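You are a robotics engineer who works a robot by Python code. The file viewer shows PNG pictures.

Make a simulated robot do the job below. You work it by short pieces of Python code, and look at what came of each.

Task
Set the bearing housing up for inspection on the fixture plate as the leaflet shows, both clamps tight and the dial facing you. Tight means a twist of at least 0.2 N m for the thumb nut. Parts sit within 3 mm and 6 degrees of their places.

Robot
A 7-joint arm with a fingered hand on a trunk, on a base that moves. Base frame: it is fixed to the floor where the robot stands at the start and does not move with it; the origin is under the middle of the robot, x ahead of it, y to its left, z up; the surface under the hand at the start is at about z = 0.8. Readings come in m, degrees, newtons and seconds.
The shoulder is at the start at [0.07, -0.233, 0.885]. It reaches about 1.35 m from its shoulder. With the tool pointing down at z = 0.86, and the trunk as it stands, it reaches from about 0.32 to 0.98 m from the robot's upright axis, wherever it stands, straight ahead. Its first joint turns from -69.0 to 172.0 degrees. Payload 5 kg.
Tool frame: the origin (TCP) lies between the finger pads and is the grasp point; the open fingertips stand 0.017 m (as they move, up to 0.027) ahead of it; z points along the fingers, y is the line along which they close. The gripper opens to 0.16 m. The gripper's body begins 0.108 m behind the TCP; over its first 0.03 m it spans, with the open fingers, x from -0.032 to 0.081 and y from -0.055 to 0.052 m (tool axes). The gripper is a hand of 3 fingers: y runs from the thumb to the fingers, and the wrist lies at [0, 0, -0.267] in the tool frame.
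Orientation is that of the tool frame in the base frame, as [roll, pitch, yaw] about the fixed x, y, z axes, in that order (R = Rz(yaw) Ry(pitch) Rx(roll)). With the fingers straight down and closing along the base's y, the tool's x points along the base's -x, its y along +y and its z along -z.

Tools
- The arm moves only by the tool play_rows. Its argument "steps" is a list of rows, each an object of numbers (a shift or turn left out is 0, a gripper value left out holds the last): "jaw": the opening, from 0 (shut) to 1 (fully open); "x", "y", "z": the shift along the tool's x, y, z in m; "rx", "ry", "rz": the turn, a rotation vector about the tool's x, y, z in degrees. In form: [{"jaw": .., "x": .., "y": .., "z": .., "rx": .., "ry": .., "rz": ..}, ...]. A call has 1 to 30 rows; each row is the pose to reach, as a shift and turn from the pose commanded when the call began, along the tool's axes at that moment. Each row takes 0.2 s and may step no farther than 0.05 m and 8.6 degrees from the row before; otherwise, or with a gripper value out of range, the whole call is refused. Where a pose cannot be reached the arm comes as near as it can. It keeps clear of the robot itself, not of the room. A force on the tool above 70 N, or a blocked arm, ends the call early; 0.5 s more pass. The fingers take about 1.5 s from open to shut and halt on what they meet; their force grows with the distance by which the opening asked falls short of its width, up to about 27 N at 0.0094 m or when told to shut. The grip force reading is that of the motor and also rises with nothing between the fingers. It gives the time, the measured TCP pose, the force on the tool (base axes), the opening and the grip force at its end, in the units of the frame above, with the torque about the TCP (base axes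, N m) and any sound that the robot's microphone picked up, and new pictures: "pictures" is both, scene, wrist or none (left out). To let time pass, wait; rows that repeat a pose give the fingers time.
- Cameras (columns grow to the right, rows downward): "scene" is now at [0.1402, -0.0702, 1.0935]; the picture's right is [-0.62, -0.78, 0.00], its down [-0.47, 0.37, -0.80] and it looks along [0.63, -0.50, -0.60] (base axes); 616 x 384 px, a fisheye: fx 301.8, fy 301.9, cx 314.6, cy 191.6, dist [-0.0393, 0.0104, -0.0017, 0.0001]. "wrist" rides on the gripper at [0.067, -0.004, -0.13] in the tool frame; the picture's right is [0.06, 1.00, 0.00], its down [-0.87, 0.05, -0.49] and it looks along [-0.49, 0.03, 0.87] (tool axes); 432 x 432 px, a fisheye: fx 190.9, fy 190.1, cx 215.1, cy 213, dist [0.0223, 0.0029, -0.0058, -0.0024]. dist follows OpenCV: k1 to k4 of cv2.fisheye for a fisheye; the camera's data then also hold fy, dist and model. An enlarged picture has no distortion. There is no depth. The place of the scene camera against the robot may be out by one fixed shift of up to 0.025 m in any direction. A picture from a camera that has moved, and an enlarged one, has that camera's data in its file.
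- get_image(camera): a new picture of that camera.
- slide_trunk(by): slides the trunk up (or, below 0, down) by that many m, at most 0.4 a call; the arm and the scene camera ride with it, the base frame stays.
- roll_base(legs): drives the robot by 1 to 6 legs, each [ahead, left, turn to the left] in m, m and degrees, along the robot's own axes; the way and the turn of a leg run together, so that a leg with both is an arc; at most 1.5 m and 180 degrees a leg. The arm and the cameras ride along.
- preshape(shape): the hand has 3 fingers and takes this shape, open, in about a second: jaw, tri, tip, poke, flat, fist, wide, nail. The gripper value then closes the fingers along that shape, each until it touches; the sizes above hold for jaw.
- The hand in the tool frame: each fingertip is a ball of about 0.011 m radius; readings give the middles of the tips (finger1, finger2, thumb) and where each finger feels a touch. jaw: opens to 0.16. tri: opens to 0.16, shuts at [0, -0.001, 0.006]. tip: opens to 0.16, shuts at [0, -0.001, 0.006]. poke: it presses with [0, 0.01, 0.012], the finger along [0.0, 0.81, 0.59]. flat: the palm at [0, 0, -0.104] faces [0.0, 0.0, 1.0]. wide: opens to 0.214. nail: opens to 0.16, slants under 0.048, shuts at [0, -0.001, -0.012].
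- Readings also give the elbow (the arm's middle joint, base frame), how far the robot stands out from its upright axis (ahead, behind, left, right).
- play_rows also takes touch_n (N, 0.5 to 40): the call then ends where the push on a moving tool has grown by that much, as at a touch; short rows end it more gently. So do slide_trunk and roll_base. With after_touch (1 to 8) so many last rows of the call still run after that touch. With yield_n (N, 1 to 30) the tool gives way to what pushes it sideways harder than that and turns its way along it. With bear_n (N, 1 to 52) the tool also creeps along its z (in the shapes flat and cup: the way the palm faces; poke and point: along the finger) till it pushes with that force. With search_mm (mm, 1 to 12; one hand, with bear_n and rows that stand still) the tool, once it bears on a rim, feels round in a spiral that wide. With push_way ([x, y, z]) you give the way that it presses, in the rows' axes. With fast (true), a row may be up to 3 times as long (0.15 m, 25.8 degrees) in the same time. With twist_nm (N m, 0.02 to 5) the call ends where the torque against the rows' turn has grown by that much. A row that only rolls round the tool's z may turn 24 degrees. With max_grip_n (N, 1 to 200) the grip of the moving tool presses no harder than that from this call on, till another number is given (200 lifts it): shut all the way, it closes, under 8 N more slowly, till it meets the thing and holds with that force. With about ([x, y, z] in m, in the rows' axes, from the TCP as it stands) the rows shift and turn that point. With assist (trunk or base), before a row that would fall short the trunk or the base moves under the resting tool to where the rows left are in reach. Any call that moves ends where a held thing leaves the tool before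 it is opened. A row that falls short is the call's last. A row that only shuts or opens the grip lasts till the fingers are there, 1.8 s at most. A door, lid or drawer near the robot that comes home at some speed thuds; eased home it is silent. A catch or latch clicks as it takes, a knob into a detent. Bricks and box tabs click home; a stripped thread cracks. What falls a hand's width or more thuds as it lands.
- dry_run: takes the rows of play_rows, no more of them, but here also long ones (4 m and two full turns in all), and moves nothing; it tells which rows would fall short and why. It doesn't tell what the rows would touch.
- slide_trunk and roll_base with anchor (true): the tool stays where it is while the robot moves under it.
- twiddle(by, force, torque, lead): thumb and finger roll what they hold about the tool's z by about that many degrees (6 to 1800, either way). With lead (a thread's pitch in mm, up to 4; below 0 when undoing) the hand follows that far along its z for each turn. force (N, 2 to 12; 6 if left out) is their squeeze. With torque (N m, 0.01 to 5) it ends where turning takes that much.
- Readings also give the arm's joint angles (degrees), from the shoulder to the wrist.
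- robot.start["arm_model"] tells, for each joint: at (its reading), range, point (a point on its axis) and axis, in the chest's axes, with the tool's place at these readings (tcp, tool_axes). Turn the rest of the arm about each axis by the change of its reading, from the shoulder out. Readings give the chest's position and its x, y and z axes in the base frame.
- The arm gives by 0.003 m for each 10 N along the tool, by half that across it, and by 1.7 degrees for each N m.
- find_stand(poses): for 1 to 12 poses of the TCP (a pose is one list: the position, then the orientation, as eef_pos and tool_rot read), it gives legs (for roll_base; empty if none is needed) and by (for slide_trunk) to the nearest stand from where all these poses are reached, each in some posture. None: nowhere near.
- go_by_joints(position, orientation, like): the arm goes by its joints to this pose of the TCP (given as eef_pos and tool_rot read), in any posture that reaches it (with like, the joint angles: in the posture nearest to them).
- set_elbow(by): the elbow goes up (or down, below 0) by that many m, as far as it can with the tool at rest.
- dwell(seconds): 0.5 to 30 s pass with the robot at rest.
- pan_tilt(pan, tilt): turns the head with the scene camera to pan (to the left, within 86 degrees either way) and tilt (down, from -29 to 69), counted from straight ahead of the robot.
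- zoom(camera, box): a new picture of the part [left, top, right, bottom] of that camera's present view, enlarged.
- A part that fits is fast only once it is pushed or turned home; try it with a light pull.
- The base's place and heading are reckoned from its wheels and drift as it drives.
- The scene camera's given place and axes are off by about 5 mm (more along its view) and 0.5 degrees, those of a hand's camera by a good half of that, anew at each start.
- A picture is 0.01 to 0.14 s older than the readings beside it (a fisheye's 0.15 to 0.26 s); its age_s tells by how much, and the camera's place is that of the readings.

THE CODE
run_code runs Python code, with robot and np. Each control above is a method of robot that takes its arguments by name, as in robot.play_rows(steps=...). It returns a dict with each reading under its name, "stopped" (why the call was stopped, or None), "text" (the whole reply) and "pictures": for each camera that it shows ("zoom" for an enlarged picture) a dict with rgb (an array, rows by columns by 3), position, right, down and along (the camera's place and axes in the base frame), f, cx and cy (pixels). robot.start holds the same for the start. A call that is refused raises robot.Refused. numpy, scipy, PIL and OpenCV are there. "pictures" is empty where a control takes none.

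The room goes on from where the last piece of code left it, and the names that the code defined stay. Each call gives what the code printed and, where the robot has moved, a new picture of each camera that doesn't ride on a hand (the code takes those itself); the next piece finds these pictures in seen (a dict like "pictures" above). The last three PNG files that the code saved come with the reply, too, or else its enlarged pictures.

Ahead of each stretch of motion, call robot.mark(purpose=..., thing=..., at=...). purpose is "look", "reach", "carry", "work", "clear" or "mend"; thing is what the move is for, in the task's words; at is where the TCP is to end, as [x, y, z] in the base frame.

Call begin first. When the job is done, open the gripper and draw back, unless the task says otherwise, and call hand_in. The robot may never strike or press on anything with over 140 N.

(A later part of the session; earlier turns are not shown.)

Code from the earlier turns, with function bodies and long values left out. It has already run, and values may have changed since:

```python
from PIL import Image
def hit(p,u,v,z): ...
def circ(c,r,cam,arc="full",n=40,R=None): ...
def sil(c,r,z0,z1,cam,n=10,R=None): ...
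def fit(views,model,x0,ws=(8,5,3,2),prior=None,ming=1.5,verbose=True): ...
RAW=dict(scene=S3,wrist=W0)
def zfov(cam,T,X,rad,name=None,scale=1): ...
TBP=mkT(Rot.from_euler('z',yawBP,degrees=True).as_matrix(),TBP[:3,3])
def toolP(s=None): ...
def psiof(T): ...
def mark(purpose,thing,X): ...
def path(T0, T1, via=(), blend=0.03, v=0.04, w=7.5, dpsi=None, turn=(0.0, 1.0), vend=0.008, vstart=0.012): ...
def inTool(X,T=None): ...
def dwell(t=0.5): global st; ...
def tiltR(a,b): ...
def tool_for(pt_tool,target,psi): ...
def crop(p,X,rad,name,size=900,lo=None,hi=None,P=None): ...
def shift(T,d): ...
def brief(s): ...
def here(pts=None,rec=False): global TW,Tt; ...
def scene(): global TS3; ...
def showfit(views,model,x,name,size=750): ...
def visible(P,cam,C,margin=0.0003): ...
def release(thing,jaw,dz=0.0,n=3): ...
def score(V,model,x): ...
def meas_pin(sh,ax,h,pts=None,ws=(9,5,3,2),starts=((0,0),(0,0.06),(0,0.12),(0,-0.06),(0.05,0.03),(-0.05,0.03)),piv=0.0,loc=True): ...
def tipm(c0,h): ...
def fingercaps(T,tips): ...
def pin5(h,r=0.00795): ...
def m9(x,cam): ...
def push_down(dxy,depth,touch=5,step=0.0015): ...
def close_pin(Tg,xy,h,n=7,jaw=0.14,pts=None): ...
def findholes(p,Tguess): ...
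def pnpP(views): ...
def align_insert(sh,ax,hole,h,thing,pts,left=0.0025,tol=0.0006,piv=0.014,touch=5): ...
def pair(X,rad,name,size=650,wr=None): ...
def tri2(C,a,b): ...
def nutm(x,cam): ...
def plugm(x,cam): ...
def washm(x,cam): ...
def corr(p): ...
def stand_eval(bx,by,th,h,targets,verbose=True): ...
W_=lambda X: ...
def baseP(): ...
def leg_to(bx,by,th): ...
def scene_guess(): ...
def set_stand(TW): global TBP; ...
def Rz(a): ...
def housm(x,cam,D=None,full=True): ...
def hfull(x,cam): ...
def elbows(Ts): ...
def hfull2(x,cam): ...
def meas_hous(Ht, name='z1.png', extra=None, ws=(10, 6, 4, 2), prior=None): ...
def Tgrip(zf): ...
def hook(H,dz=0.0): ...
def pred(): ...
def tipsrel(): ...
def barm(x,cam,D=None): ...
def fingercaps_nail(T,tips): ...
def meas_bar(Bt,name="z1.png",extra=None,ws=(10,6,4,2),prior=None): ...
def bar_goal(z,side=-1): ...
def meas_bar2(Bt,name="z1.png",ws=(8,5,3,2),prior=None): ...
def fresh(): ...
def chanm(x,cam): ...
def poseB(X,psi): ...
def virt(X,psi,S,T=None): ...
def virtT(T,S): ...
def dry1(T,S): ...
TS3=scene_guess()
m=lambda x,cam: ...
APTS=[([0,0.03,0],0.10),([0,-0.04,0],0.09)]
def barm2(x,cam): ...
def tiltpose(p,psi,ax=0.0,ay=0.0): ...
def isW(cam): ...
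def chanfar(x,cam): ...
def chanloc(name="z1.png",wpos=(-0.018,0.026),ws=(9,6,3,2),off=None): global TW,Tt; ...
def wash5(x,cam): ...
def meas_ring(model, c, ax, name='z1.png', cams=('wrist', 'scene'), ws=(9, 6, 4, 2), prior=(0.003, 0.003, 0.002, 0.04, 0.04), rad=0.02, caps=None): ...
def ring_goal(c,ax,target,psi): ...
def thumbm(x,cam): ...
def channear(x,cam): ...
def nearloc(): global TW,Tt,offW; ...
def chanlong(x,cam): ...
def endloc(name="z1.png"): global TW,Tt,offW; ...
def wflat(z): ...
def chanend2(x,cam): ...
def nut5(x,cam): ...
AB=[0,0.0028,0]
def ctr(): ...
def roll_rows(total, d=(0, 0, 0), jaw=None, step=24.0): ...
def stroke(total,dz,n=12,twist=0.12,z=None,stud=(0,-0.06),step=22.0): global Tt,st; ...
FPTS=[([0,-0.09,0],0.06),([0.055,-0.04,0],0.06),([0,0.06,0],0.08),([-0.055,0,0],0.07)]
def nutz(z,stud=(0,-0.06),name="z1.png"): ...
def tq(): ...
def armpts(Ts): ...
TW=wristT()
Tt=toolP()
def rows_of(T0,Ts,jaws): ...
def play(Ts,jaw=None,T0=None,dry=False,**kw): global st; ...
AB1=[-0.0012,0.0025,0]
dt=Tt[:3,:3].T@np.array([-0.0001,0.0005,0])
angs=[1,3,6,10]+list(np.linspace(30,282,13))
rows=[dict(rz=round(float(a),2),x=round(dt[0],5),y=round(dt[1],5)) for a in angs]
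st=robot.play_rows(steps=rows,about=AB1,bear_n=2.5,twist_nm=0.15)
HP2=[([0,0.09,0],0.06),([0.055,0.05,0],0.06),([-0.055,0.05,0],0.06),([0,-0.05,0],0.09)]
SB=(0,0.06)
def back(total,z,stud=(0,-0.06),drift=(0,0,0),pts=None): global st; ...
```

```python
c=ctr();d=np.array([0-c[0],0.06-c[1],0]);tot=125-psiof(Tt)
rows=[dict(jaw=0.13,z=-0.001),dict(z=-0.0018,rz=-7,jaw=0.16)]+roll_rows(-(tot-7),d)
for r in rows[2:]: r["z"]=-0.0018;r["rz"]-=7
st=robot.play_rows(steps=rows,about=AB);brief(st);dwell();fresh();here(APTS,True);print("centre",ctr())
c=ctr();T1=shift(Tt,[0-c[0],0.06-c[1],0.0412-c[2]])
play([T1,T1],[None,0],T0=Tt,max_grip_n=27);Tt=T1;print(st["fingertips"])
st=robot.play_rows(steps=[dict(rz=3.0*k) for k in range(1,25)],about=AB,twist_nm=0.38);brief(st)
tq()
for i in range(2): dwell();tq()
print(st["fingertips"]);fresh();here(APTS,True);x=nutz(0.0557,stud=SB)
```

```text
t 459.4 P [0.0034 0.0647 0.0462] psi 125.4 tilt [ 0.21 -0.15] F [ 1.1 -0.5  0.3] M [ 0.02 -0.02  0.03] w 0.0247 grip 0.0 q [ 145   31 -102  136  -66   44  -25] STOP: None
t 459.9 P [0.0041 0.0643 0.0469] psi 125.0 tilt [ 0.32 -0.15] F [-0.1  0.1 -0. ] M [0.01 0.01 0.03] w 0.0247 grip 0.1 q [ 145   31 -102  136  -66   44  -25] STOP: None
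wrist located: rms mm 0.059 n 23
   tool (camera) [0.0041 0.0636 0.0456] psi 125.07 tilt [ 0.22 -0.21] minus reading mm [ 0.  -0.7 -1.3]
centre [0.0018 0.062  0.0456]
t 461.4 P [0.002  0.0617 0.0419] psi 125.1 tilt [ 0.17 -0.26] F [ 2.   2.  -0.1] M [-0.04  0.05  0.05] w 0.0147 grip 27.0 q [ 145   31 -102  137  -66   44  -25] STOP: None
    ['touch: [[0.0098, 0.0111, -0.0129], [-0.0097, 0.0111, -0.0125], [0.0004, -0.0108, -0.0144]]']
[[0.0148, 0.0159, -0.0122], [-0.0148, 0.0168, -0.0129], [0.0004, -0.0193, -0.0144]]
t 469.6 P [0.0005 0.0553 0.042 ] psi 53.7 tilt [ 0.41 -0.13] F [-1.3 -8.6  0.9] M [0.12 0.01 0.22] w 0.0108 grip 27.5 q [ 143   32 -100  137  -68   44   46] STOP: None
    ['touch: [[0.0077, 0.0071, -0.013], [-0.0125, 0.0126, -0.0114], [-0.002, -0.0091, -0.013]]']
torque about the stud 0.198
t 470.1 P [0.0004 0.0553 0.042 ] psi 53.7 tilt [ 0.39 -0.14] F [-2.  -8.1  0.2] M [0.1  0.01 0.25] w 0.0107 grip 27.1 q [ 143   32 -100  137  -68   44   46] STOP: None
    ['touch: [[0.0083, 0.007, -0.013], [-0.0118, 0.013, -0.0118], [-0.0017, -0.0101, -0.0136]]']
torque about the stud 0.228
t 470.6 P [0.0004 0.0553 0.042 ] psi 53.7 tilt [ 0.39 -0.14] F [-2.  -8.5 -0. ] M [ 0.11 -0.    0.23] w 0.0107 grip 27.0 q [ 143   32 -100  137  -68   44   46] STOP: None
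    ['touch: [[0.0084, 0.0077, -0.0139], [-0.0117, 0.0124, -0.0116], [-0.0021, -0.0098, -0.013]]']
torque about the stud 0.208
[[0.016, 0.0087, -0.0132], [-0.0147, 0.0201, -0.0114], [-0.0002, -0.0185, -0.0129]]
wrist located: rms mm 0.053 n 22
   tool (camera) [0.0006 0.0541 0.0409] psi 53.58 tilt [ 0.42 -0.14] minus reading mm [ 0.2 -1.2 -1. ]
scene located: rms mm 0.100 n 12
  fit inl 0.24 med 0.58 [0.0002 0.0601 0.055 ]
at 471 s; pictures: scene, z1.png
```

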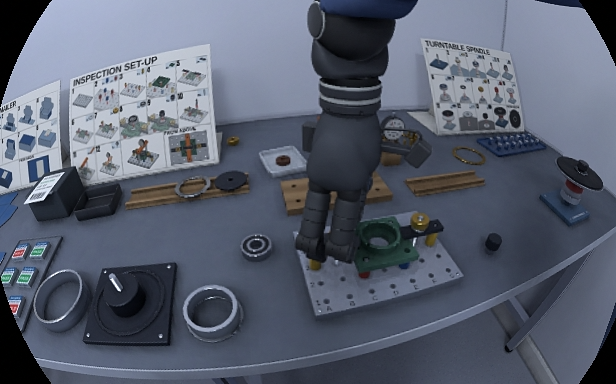

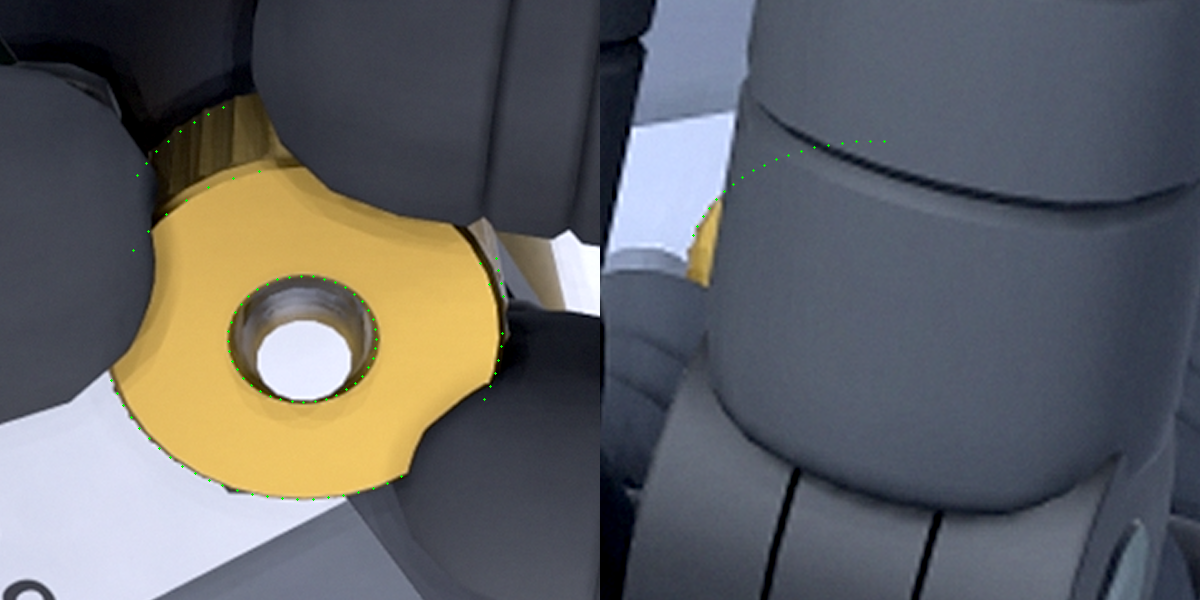

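```python
mark("work","thumb nut",[0,0.06,0.041])
play([Tt],[0.17],T0=Tt);dwell();fresh();here(APTS)
c=ctr();tot=112-psiof(Tt)
st=robot.play_rows(steps=roll_rows(-tot,[0-c[0],0.06-c[1],0.0],step=8.4),about=AB);brief(st);dwell();fresh();here(APTS,True);print("stud in tool",inTool([0,0.06,0.05],Tt))
T1=tool_for([0.0012,0.0028,0],[0,0.06,0.0410],psiof(Tt))
play([T1,T1],[None,0],T0=Tt,max_grip_n=27);Tt=T1;print(st["fingertips"])
rows=[]
for k in range(1,15):
    a=3.0*k;s=-0.003*min(a/36,1);v=Rz(np.radians(a))@np.array([s,0,0]);rows.append(dict(rz=a,x=round(v[0],5),y=round(v[1],5)))
st=robot.play_rows(steps=rows,about=[0.0012,0.0028,0],twist_nm=0.40);brief(st)
def tq2(stud):
    M=TBP[:3,:3].T@np.array(st["wrist_torque"]);F=TBP[:3,:3].T@np.array(st.get("mean force",st["ft_force"]));r=np.r_[stud,0]-Tt[:3,3];r[2]=0
    return M[2]-np.cross(r,F)[2]
s0=st;dwell();fresh();here(APTS);a=[tq2(SB)];dwell();a.append(tq2(SB));s1=st;st=s0;a.append(tq2(SB));st=s1
print("torque about the stud",np.round(a,3),"stud in tool",inTool([0,0.06,0.05],Tt),st["fingertips"]);x=nutz(0.0557,stud=SB)
```

```text
t 472.6 P [0.0006 0.0548 0.0414] psi 54.0 tilt [0.2  0.11] F [-0.1 -0.9  0.2] M [0.02 0.01 0.03] w 0.0285 grip 0.1 q [ 143   33 -100  137  -68   44   46] STOP: None
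t 473.1 P [0.0006 0.0547 0.0415] psi 54.0 tilt [0.2  0.11] F [ 0.2 -0.  -0.2] M [-0.   -0.01  0.01] w 0.0284 grip 0.0 q [ 143   33 -100  137  -68   44   46] STOP: None
wrist located: rms mm 0.058 n 22
   tool (camera) [0.0005 0.054  0.0407] psi 53.94 tilt [0.25 0.12] minus reading mm [-0.  -0.7 -0.8]
t 474.9 P [0.0026 0.0641 0.0427] psi 111.5 tilt [ 0.22 -0.03] F [ 0.1 -0.4 -0.4] M [-0.03 -0.01 -0.02] w 0.0284 grip 0.1 q [ 144   31 -100  136  -67   44  -11] STOP: None
t 475.4 P [0.0022 0.0647 0.0425] psi 111.3 tilt [0.26 0.01] F [-0.5 -0.3 -0.2] M [ 0.03  0.01 -0.03] w 0.0284 grip 0.0 q [ 144   31 -100  136  -67   44  -11] STOP: None
wrist located: rms mm 0.080 n 21
   tool (camera) [0.0034 0.0641 0.0412] psi 111.25 tilt [ 0.25 -0.05] minus reading mm [ 1.2 -0.6 -1.3]
stud in tool [ 0.0026  0.0046 -0.0088]
t 476.7 P [0.002  0.0622 0.0413] psi 111.2 tilt [ 0.26 -0.05] F [-1.6  1.8  0.6] M [-0.04 -0.    0.01] w 0.0157 grip 20.0 q [ 144   32 -101  137  -66   44  -11] STOP: None
    ['touch: [[0.0093, 0.0104, -0.0114], [-0.0086, 0.0102, -0.0121], [0.0013, -0.0113, -0.0145]]']
[[0.0154, 0.018, -0.0116], [-0.0154, 0.0153, -0.012], [-0.0001, -0.0213, -0.0136]]
t 481.2 P [0.0044 0.0629 0.0416] psi 69.7 tilt [ 0.11 -0.16] F [-2.8 -5.  -0.2] M [ 0.06 -0.    0.32] w 0.0136 grip 27.8 q [ 143   31 -100  136  -68   44   30] STOP: None
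    ['touch: [[0.0114, 0.0132, -0.0121], [-0.0085, 0.0092, -0.0134], [0.0021, -0.0112, -0.0152]]']
t 481.7 P [0.0045 0.0628 0.0415] psi 69.7 tilt [ 0.12 -0.15] F [-4.3 -4.6 -0.1] M [0.06 0.02 0.27] w 0.0137 grip 26.8 q [ 143   32 -100  136  -68   44   30] STOP: None
    ['touch: [[0.0115, 0.0133, -0.012], [-0.0078, 0.0089, -0.0132], [0.0025, -0.011, -0.0158]]']
wrist located: rms mm 0.052 n 24
   tool (camera) [0.0045 0.0617 0.0407] psi 69.65 tilt [ 0.14 -0.21] minus reading mm [-0.  -1.1 -0.9]
t 482.2 P [0.0045 0.0628 0.0415] psi 69.7 tilt [ 0.13 -0.15] F [-5.  -4.8  0.2] M [ 0.06 -0.    0.3 ] w 0.0137 grip 26.8 q [ 143   32 -100  136  -68   44   30] STOP: None
    ['touch: [[0.0105, 0.0132, -0.0123], [-0.0082, 0.0089, -0.013], [0.0025, -0.0109, -0.0154]]']
torque about the stud [0.257 0.287 0.303] stud in tool [ 0.0032  0.0036 -0.0093] [[0.0154, 0.018, -0.0116], [-0.0146, 0.0127, -0.013], [-0.0003, -0.0193, -0.0151]]
scene located: rms mm 0.095 n 14
  fit inl 0.35 med 0.61 [-0.      0.0594  0.0563]
at 482 s; pictures: scene, z1.png
```

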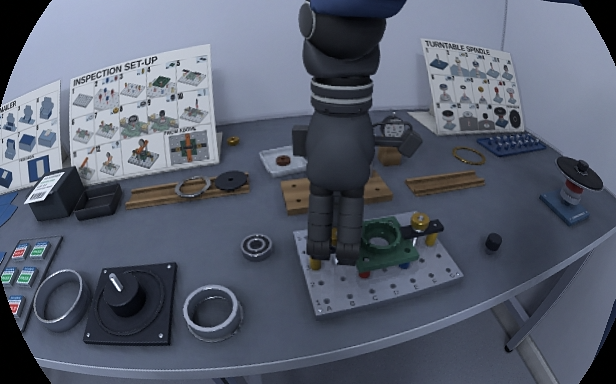

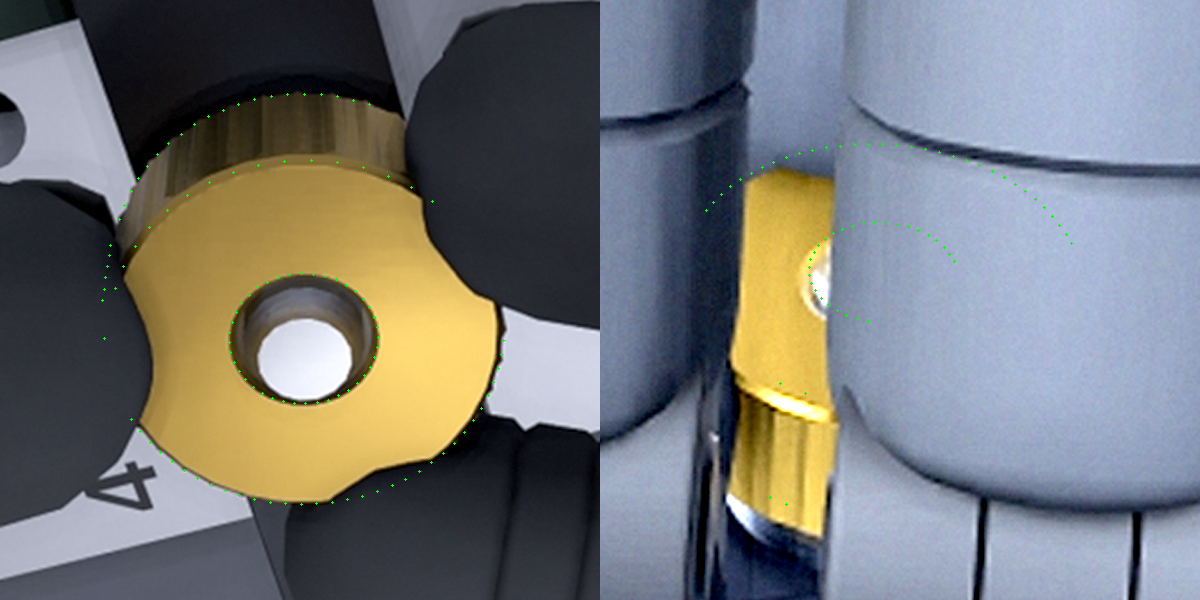

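```python
st=robot.play_rows(steps=[dict(rz=3.0*k) for k in range(1,6)],about=[0.0028,0.0034,0],twist_nm=0.12);brief(st)
s0=st;dwell();fresh();here(APTS);a=[tq2(SB)];s1=st;st=s0;a.append(tq2(SB));st=s1
print("torque about the stud",np.round(a,3),"stud in tool",inTool([0,0.06,0.05],Tt),st["fingertips"])
scene();Bg=np.array([0.0617,0.1675,-0.0005]);V,C=pair(Bg,0.05,"z1.png",700)
```

```text
t 483.6 P [0.005  0.0625 0.0407] psi 54.6 tilt [ 0.04 -0.42] F [-4.1 -6.1  1.1] M [ 0.07 -0.01  0.31] w 0.0137 grip 27.0 q [ 143   31 -100  136  -68   44   45] STOP: None
    ['touch: [[0.0097, 0.0133, -0.013], [-0.0081, 0.009, -0.0133], [0.0012, -0.0107, -0.0146]]']
t 484.1 P [0.003  0.0616 0.041 ] psi 54.6 tilt [-0.01 -0.2 ] F [-4.3 -5.2  0.1] M [ 0.1  -0.03  0.27] w 0.0136 grip 27.4 q [ 143   32 -100  136  -68   44   45] STOP: None
    ['touch: [[0.0108, 0.0126, -0.0137], [-0.0076, 0.0093, -0.0131], [0.0011, -0.0109, -0.0148]]']
wrist located: rms mm 0.092 n 22
   tool (camera) [0.0044 0.0602 0.0405] psi 54.58 tilt [ 0.04 -0.4 ] minus reading mm [ 1.4 -1.4 -0.5]
torque about the stud [0.248 0.284] stud in tool [ 0.0028  0.0035 -0.0095] [[0.0148, 0.0178, -0.0129], [-0.0146, 0.0127, -0.013], [-0.0003, -0.0193, -0.0151]]
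scene located: rms mm 0.107 n 12
at 484 s; pictures: scene, z1.png
```

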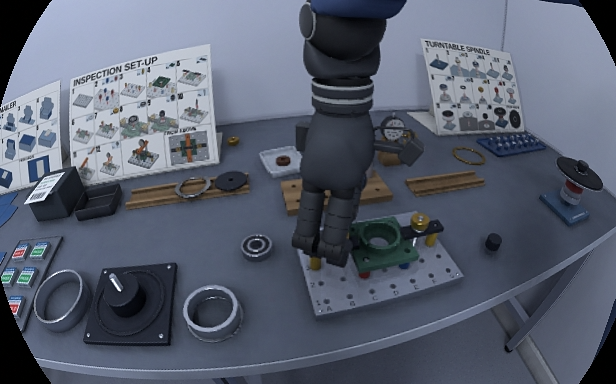

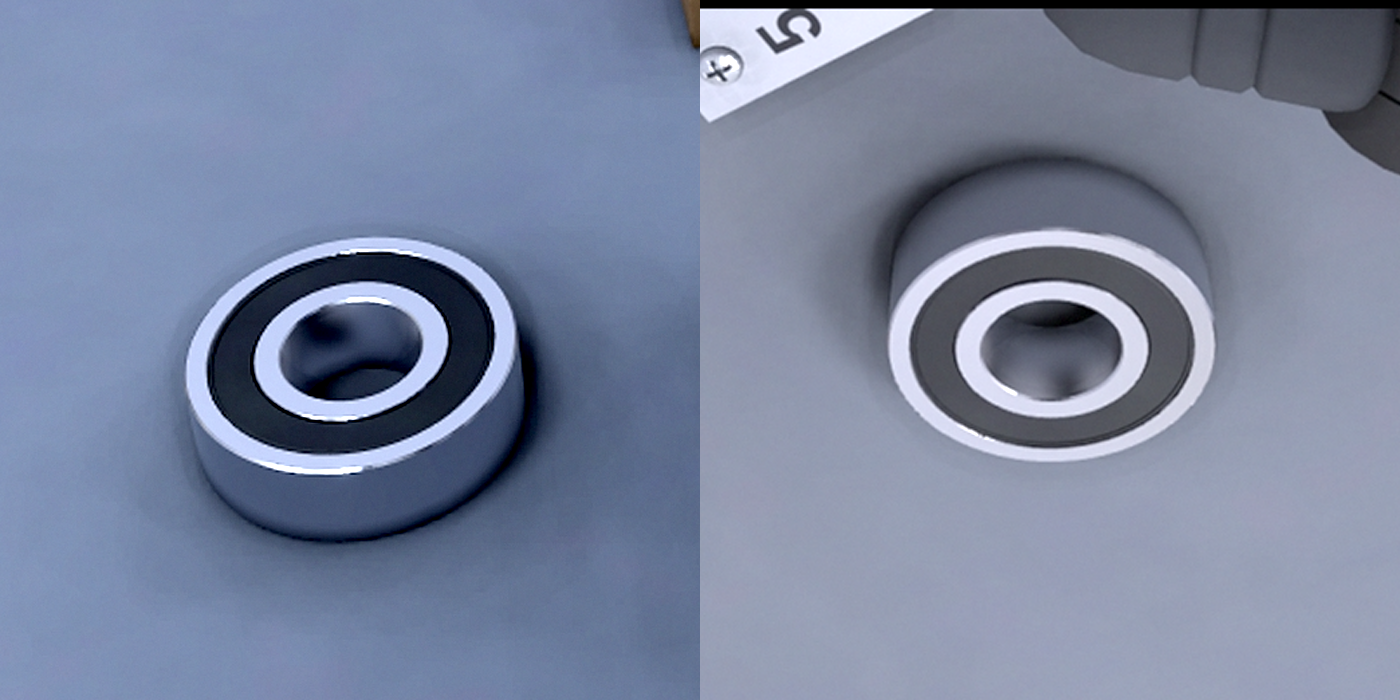

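```python
GD=dict(R=0.0235,r1=0.0203,r2=0.0138,r3=0.0104,h=0.014)
def brg5(x,cam,D=None):
    D=D or GD;R=tiltR(x[3],x[4]);c=np.array(x[:3]);u=R[:,2]
    return [circ(c-u*0.0002,D["R"]-0.0002,cam,"far",R=R,n=90),circ(c,D["r1"],cam,"near",R=R,n=70),circ(c,D["r2"],cam,"far",R=R,n=60),circ(c,D["r3"],cam,"near",R=R,n=50),sil(c,D["R"],-D["h"]+0.001,-0.001,cam,n=6,R=R),circ(c-u*(D["h"]-0.0004),D["R"]-0.0001,cam,"near",R=R,n=70)]
m=lambda x,cam:brg5([*x[:3],0,0],cam,dict(R=x[3],r1=x[4],r2=x[5],r3=x[6],h=x[7]))
x=fit(V,m,[*Bg,0.0235,0.0203,0.0138,0.0104,0.014],ws=(7,5,3,2));showfit(V,m,x,"z1.png",700);print(x*1000)
Vr=zfov("scene",TS3,[-0.055,0.215,0],0.07);Cr=crop(Vr,[-0.055,0.215,0],0.07,"z2.png",700)
```

```text
fit inl 0.91 med 0.26 [ 0.0617  0.1675 -0.0001  0.0235  0.0204  0.0136  0.0102  0.0149]
[ 61.7204 167.4929  -0.1322  23.4608  20.3826  13.6162  10.2221  14.8624]
at 484 s; pictures: z1.png, z2.png
```

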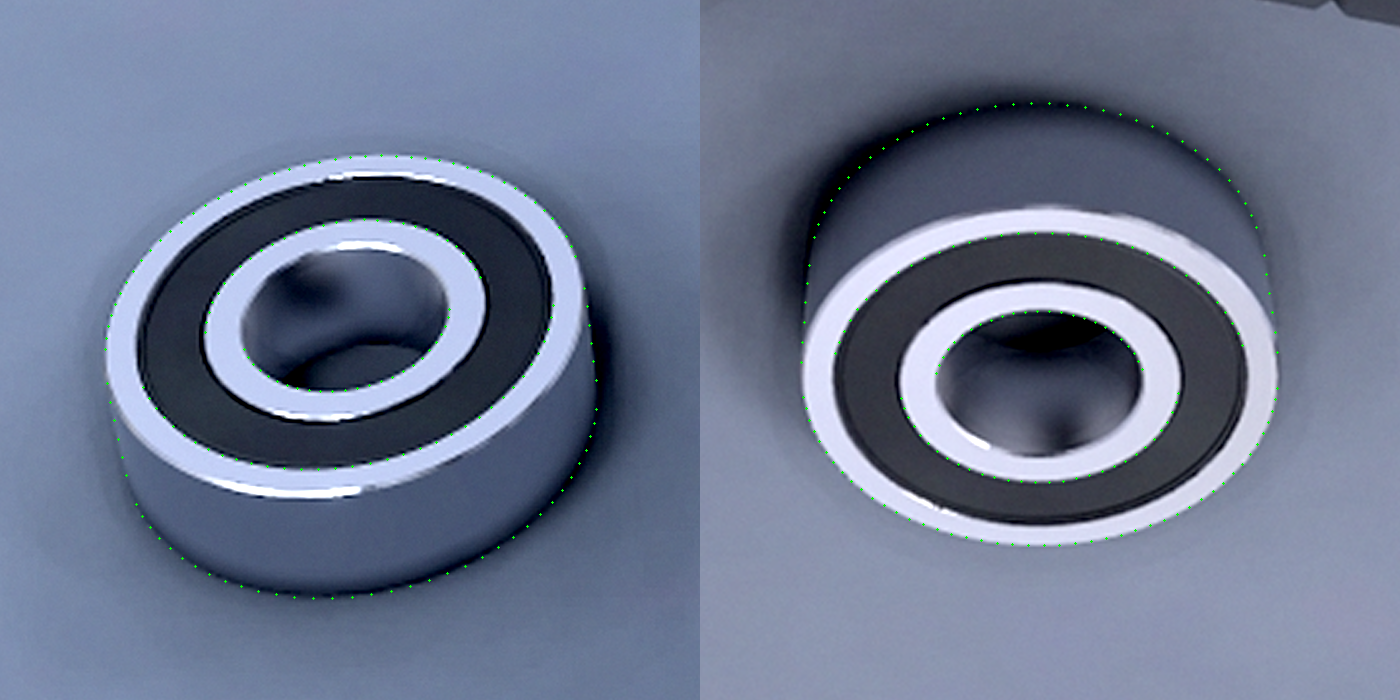

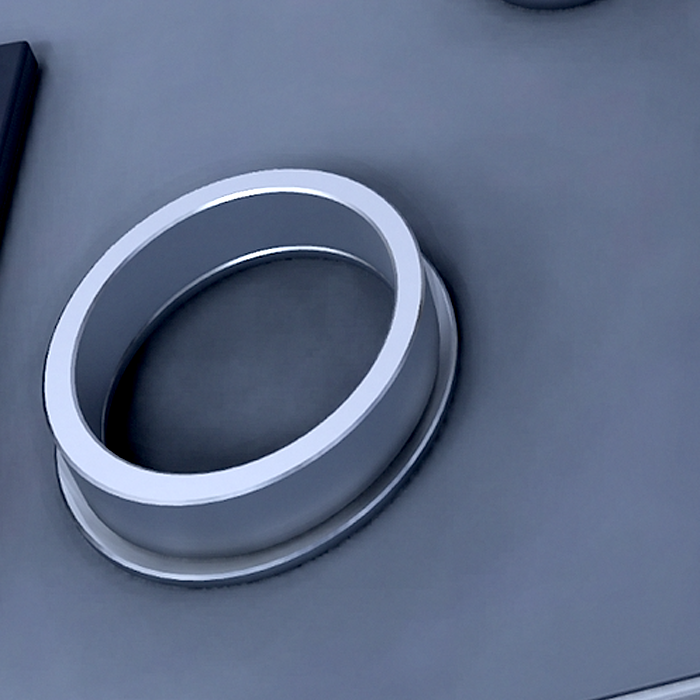

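```python
import inspect
print(np.round(Tt,4)); print(np.round(toolP(),4))
```

```text
[[-0.5795 -0.815   0.0008  0.0044]
 [-0.8149  0.5795 -0.007   0.0602]
 [ 0.0052 -0.0047 -1.      0.0405]
 [ 0.      0.      0.      1.    ]]
[[-0.5793 -0.8151 -0.0001  0.003 ]
 [-0.8151  0.5793 -0.0035  0.0616]
 [ 0.0029 -0.0019 -1.      0.041 ]
 [ 0.      0.      0.      1.    ]]
at 484 s; pictures: none, as the robot has not moved
```

```python
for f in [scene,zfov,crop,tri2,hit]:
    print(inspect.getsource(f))
fresh();scene()
Image.fromarray(RAW["scene"]["rgb"]).resize((1232,768),Image.LANCZOS).save("s.png")
V,C=pair(np.array([0.0617,0.1675,-0.005]),0.06,"z1.png")
print(st["fingertips"],st["gripper_width"])
```

```text
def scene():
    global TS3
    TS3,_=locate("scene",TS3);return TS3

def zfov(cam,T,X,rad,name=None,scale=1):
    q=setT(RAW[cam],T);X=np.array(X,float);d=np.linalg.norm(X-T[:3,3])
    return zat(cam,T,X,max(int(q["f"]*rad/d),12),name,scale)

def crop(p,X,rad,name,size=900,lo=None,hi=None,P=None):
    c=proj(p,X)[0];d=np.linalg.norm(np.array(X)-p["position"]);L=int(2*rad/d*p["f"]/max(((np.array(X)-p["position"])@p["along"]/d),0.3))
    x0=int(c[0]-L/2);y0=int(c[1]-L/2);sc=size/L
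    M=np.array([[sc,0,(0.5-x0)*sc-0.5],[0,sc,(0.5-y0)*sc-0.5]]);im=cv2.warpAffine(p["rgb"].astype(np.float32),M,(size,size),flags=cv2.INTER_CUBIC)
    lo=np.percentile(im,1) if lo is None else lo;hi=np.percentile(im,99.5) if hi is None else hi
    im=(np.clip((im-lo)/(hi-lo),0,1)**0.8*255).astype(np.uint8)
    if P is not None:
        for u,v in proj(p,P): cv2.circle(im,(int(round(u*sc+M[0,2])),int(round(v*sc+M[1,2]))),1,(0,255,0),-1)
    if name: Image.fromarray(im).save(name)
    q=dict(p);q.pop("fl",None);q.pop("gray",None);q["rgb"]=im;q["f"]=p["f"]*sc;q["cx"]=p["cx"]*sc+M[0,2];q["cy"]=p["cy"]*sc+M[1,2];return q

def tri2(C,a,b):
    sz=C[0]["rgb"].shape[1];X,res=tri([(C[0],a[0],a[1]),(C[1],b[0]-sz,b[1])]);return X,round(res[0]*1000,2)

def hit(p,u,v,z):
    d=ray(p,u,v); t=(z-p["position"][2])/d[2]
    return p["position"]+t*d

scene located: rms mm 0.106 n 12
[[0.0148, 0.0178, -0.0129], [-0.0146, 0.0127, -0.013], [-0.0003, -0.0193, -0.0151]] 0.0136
at 484 s; pictures: s.png, z1.png
```

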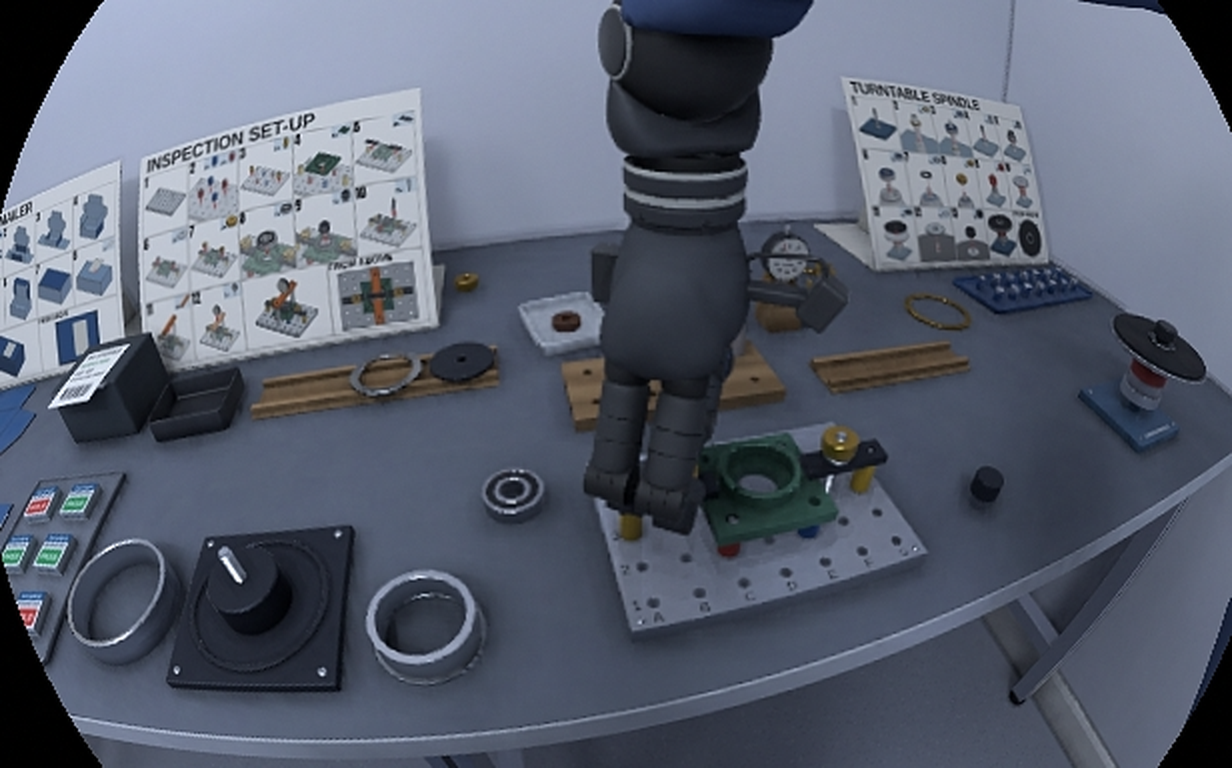

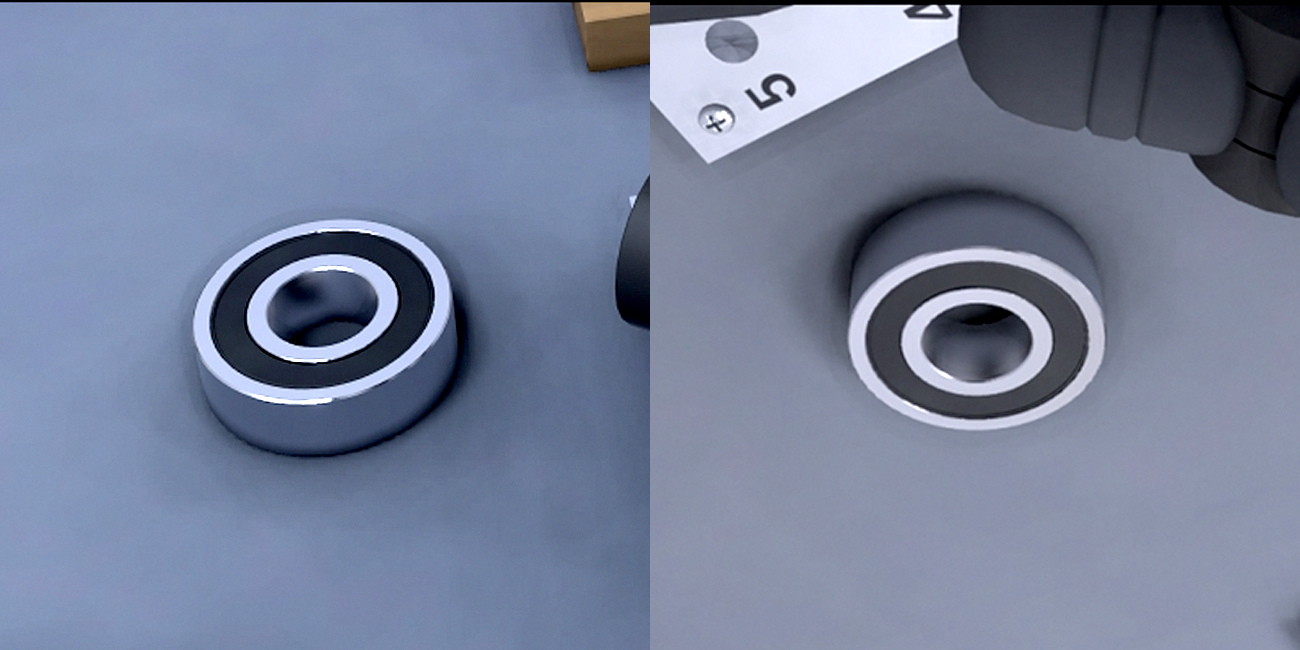

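```python
z=robot.zoom(camera="scene",box=[115,95,185,145])["pictures"]["zoom"];Image.fromarray(z["rgb"]).resize((1200,int(1200*z["rgb"].shape[0]/z["rgb"].shape[1])),Image.LANCZOS).save("a.png")
z=robot.zoom(camera="scene",box=[120,120,220,180])["pictures"]["zoom"];Image.fromarray(z["rgb"]).resize((1200,int(1200*z["rgb"].shape[0]/z["rgb"].shape[1])),Image.LANCZOS).save("b.png")
z=robot.zoom(camera="scene",box=[65,135,135,190])["pictures"]["zoom"];Image.fromarray(z["rgb"]).resize((1200,int(1200*z["rgb"].shape[0]/z["rgb"].shape[1])),Image.LANCZOS).save("c.png")
```

```text
at 484 s; pictures: a.png, b.png, c.png
```

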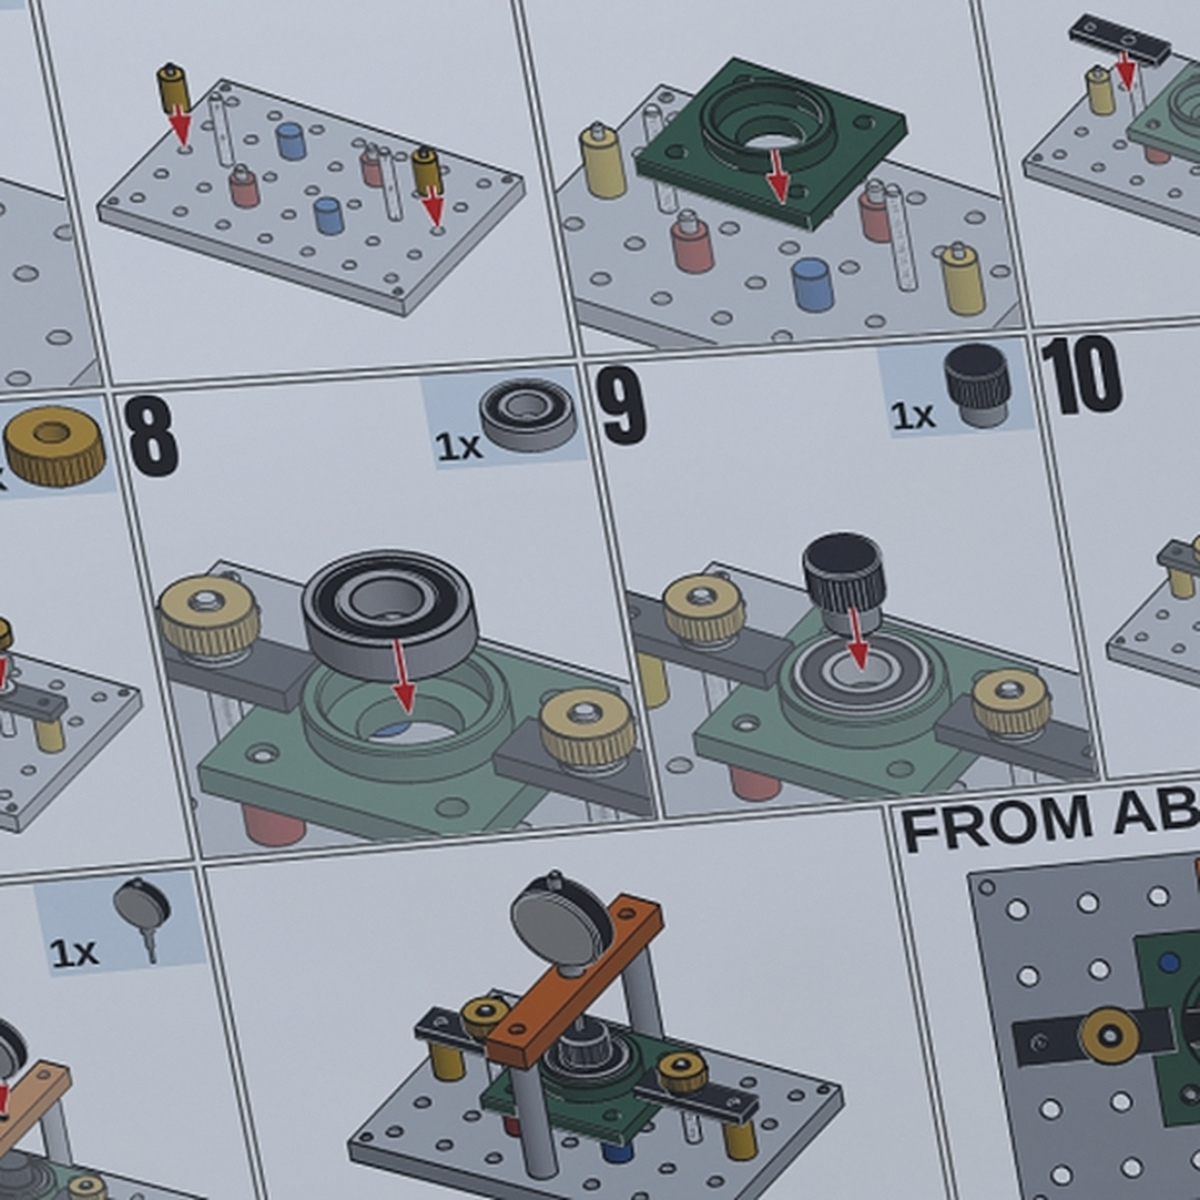

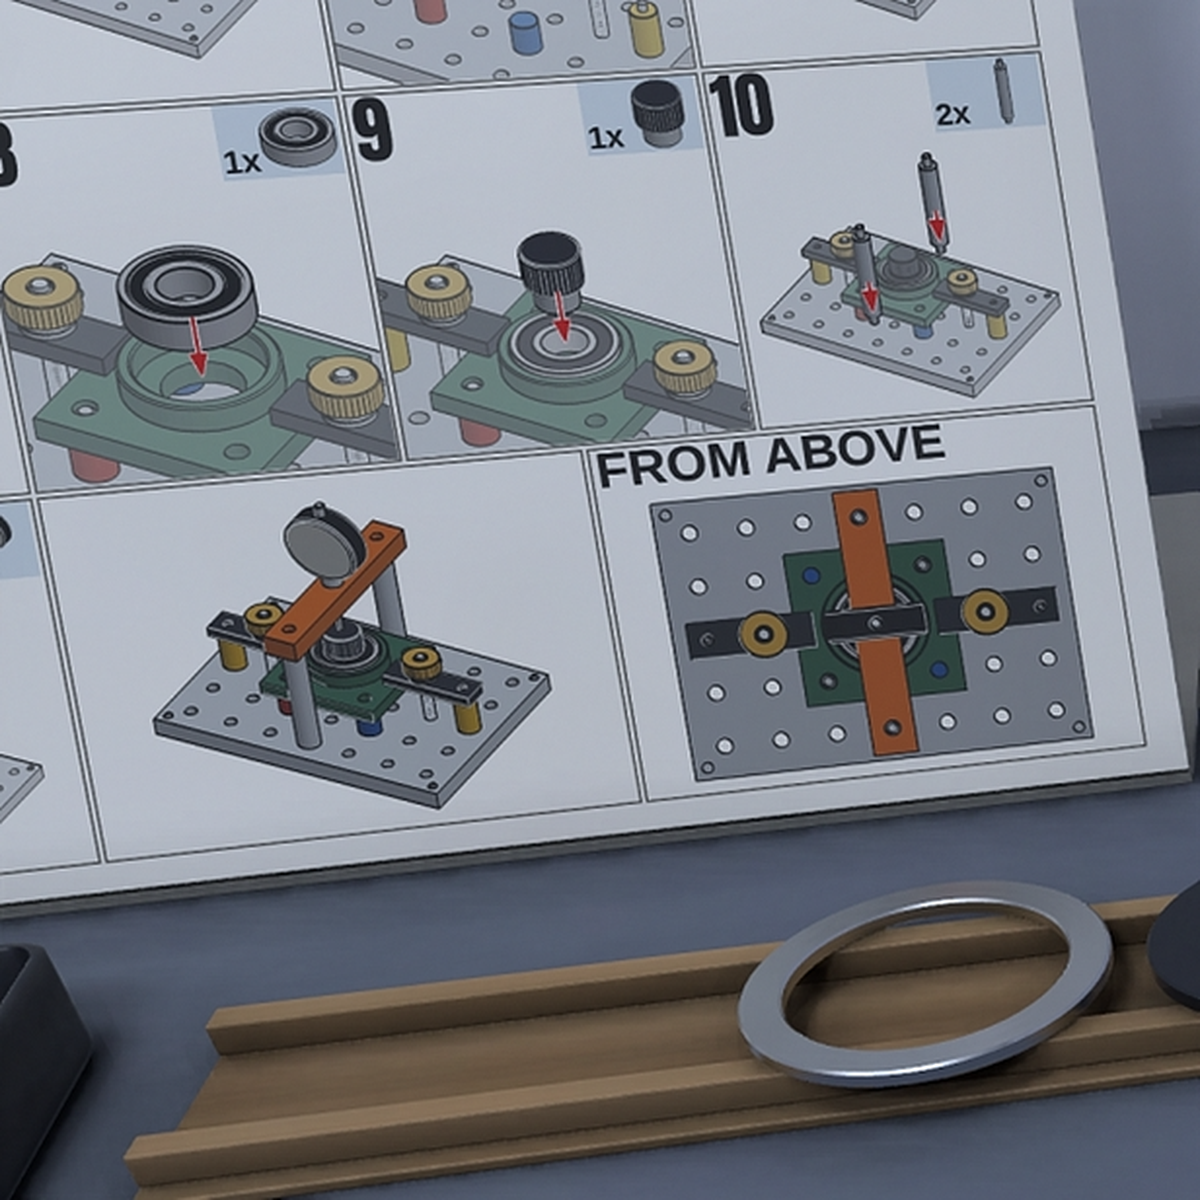

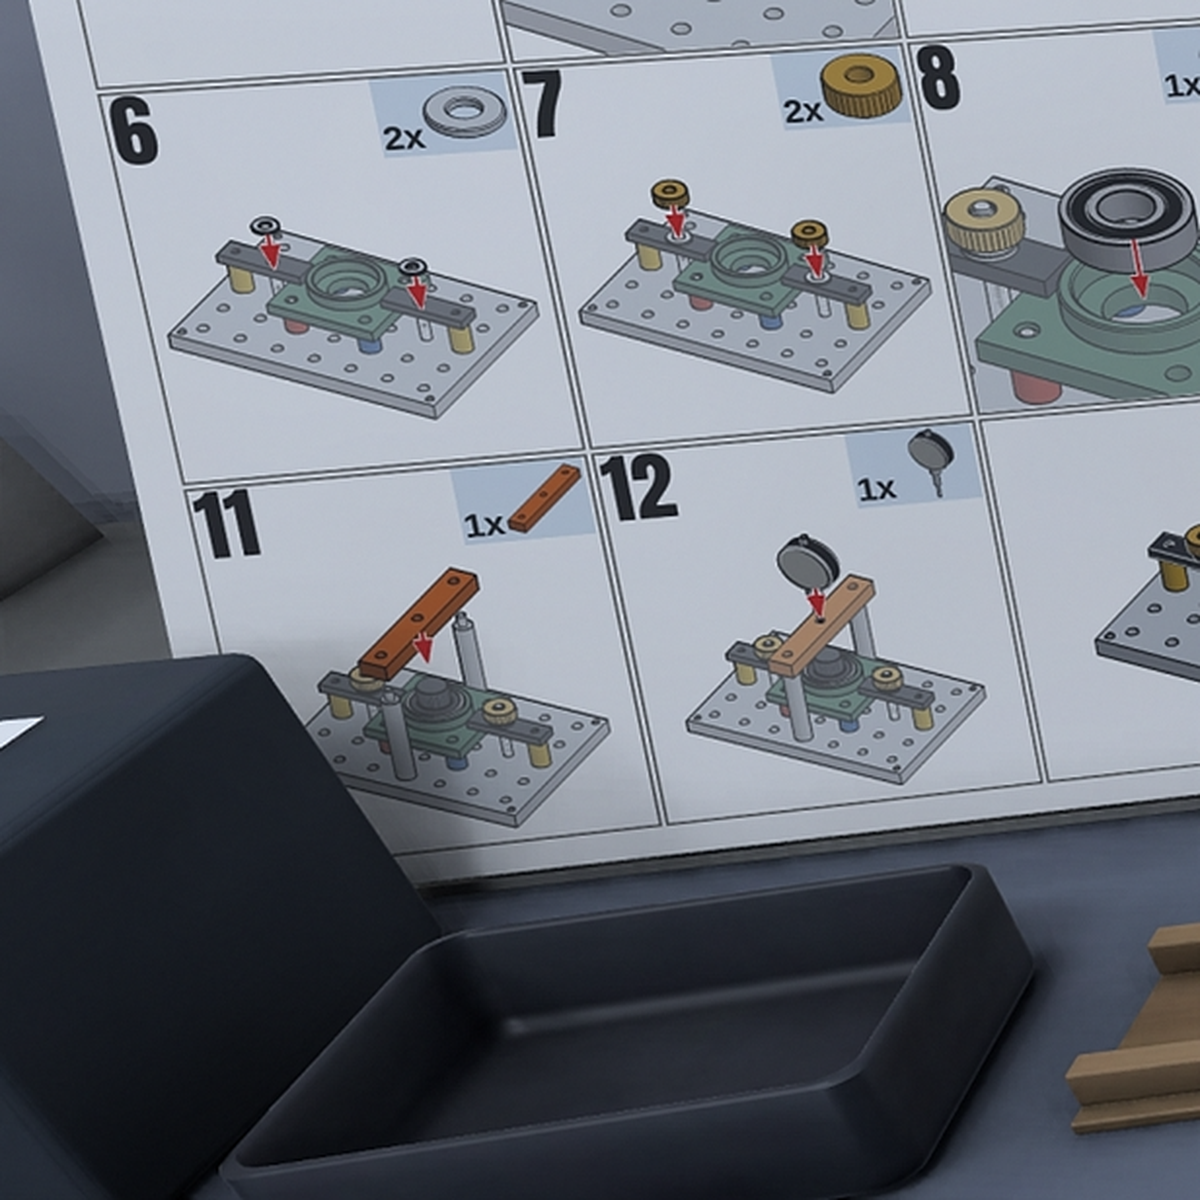

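```python
c0=np.array([0.0617,0.1675,0.0])
V=[zfov("scene",TS3,c0,0.04),zfov("wrist",TW,c0,0.035)]
x=fit(V,brg5,np.r_[c0,0,0],ws=(6,4,2),prior=(0.003,0.003,0.002,0.01,0.01));showfit(V,brg5,x,"z1.png",600)
BRG=x[:3].copy()
Tg=tool_for([0,0.001,-0.004],[BRG[0],BRG[1],0.0002],95)
Th=shift(Tg,[0,0,0.010])
T1=shift(Tt,[0,0,0.005])
Ts=path(T1,Th,via=[[T1[0,3],T1[1,3],0.085],[Th[0,3]-0.01,Th[1,3]-0.02,0.075],[Th[0,3],Th[1,3],0.04]],blend=0.025,v=0.03,turn=(0.15,0.7),vstart=0.008,vend=0.004)
for T in Ts: print(T[:3,3].round(4),round(psiof(T),1))
play([Tt,T1]+Ts,0.27,T0=Tt,dry=True)
```

```text
fit inl 0.79 med 0.50 [ 0.0619  0.1675 -0.0003  0.0014 -0.0016]
[0.0044 0.0602 0.0587] 54.6
[0.0079 0.0665 0.08  ] 56.2
[0.018  0.0847 0.0822] 63.3
[0.0263 0.0997 0.0805] 70.3
[0.0341 0.1138 0.0789] 77.4
[0.0422 0.1283 0.0771] 84.4
[0.0511 0.1446 0.0712] 91.5
[0.0594 0.1607 0.0516] 95.0
[0.0627 0.1673 0.0292] 95.0
[0.0628 0.1676 0.0137] 95.0
[0.0628 0.1676 0.0062] 95.0
13 every row is in reach
fingertips at the last pose, as now bent (base frame): [[0.651, 0.127, 0.832], [0.67, 0.15, 0.832], [0.69, 0.121, 0.834]]
at 484 s; pictures: scene, z1.png
```

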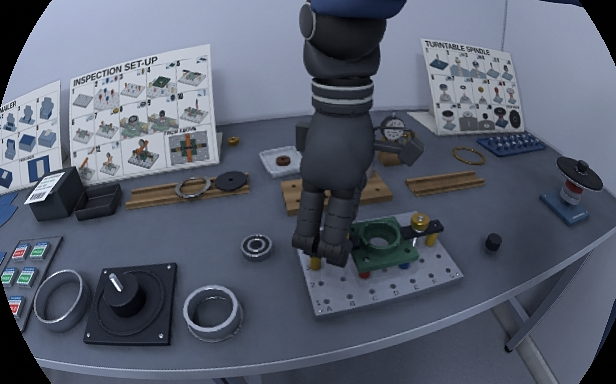

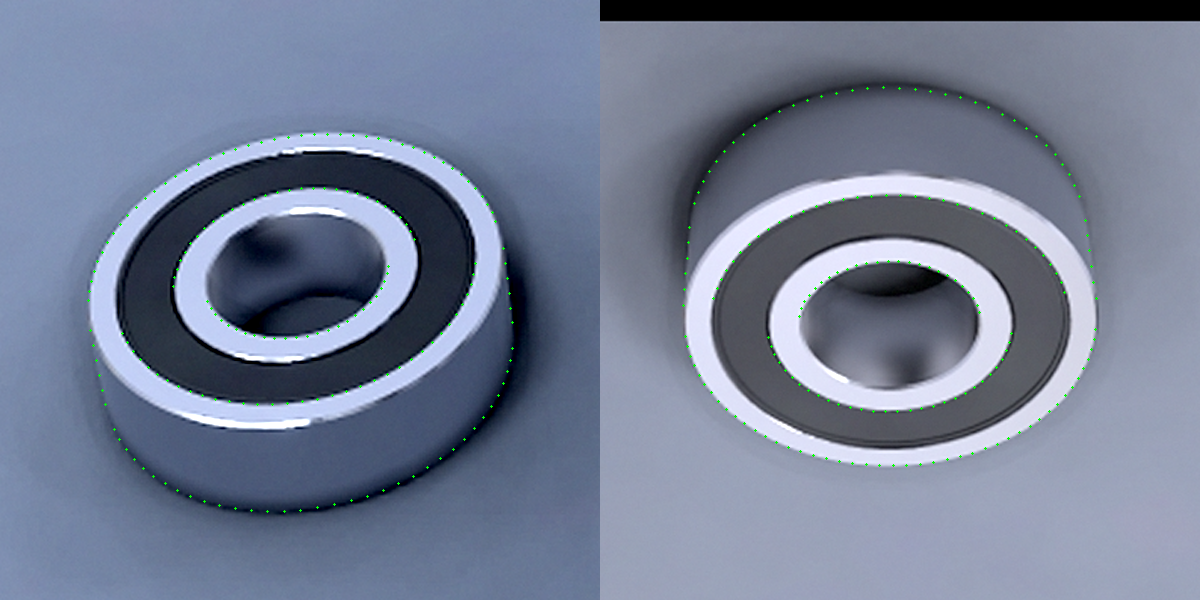

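```python
mark("clear","thumb nut",Tt[:3,3]+[0,0,0.04])
play([Tt,T1]+Ts[:2],[0.135,0.205,0.205,0.23],T0=Tt)
mark("reach","bearing",Tg[:3,3])
play(Ts[2:],0.275,T0=Ts[1]);dwell();fresh()
print(st["fingertips"])
here(APTS,True);scene()
V,C=pair(BRG,0.05,"z1.png")
```

```text
t 486.8 P [0.0084 0.0695 0.0799] psi 55.9 tilt [ 0.27 -0.3 ] F [ 0.6 -0.   0.1] M [ 0.02  0.   -0.01] w 0.0355 grip 0.0 q [145  31 -98 133 -70  48  42] STOP: None
t 489.0 P [0.0645 0.1692 0.007 ] psi 94.5 tilt [-0.15 -0.01] F [ 0.  -0.4 -0.3] M [-0.03  0.02  0.  ] w 0.0467 grip 0.0 q [ 138   18 -102  127  -63   38    9] STOP: None
t 489.5 P [0.0645 0.1693 0.0075] psi 94.6 tilt [-0.08  0.06] F [ 0.3 -0.  -0.2] M [-0.    0.02 -0.02] w 0.0467 grip 0.0 q [ 138   18 -102  127  -63   38    9] STOP: None
[[0.0148, 0.0326, -0.0113], [-0.0156, 0.0333, -0.01], [0.0004, -0.0341, -0.0136]]
wrist located: rms mm 0.096 n 12
   tool (camera) [0.0649 0.1689 0.0069] psi 94.61 tilt [-0.12 -0.16] minus reading mm [ 0.4 -0.4 -0.6]
scene located: rms mm 0.071 n 19
at 489 s; pictures: scene, z1.png
```

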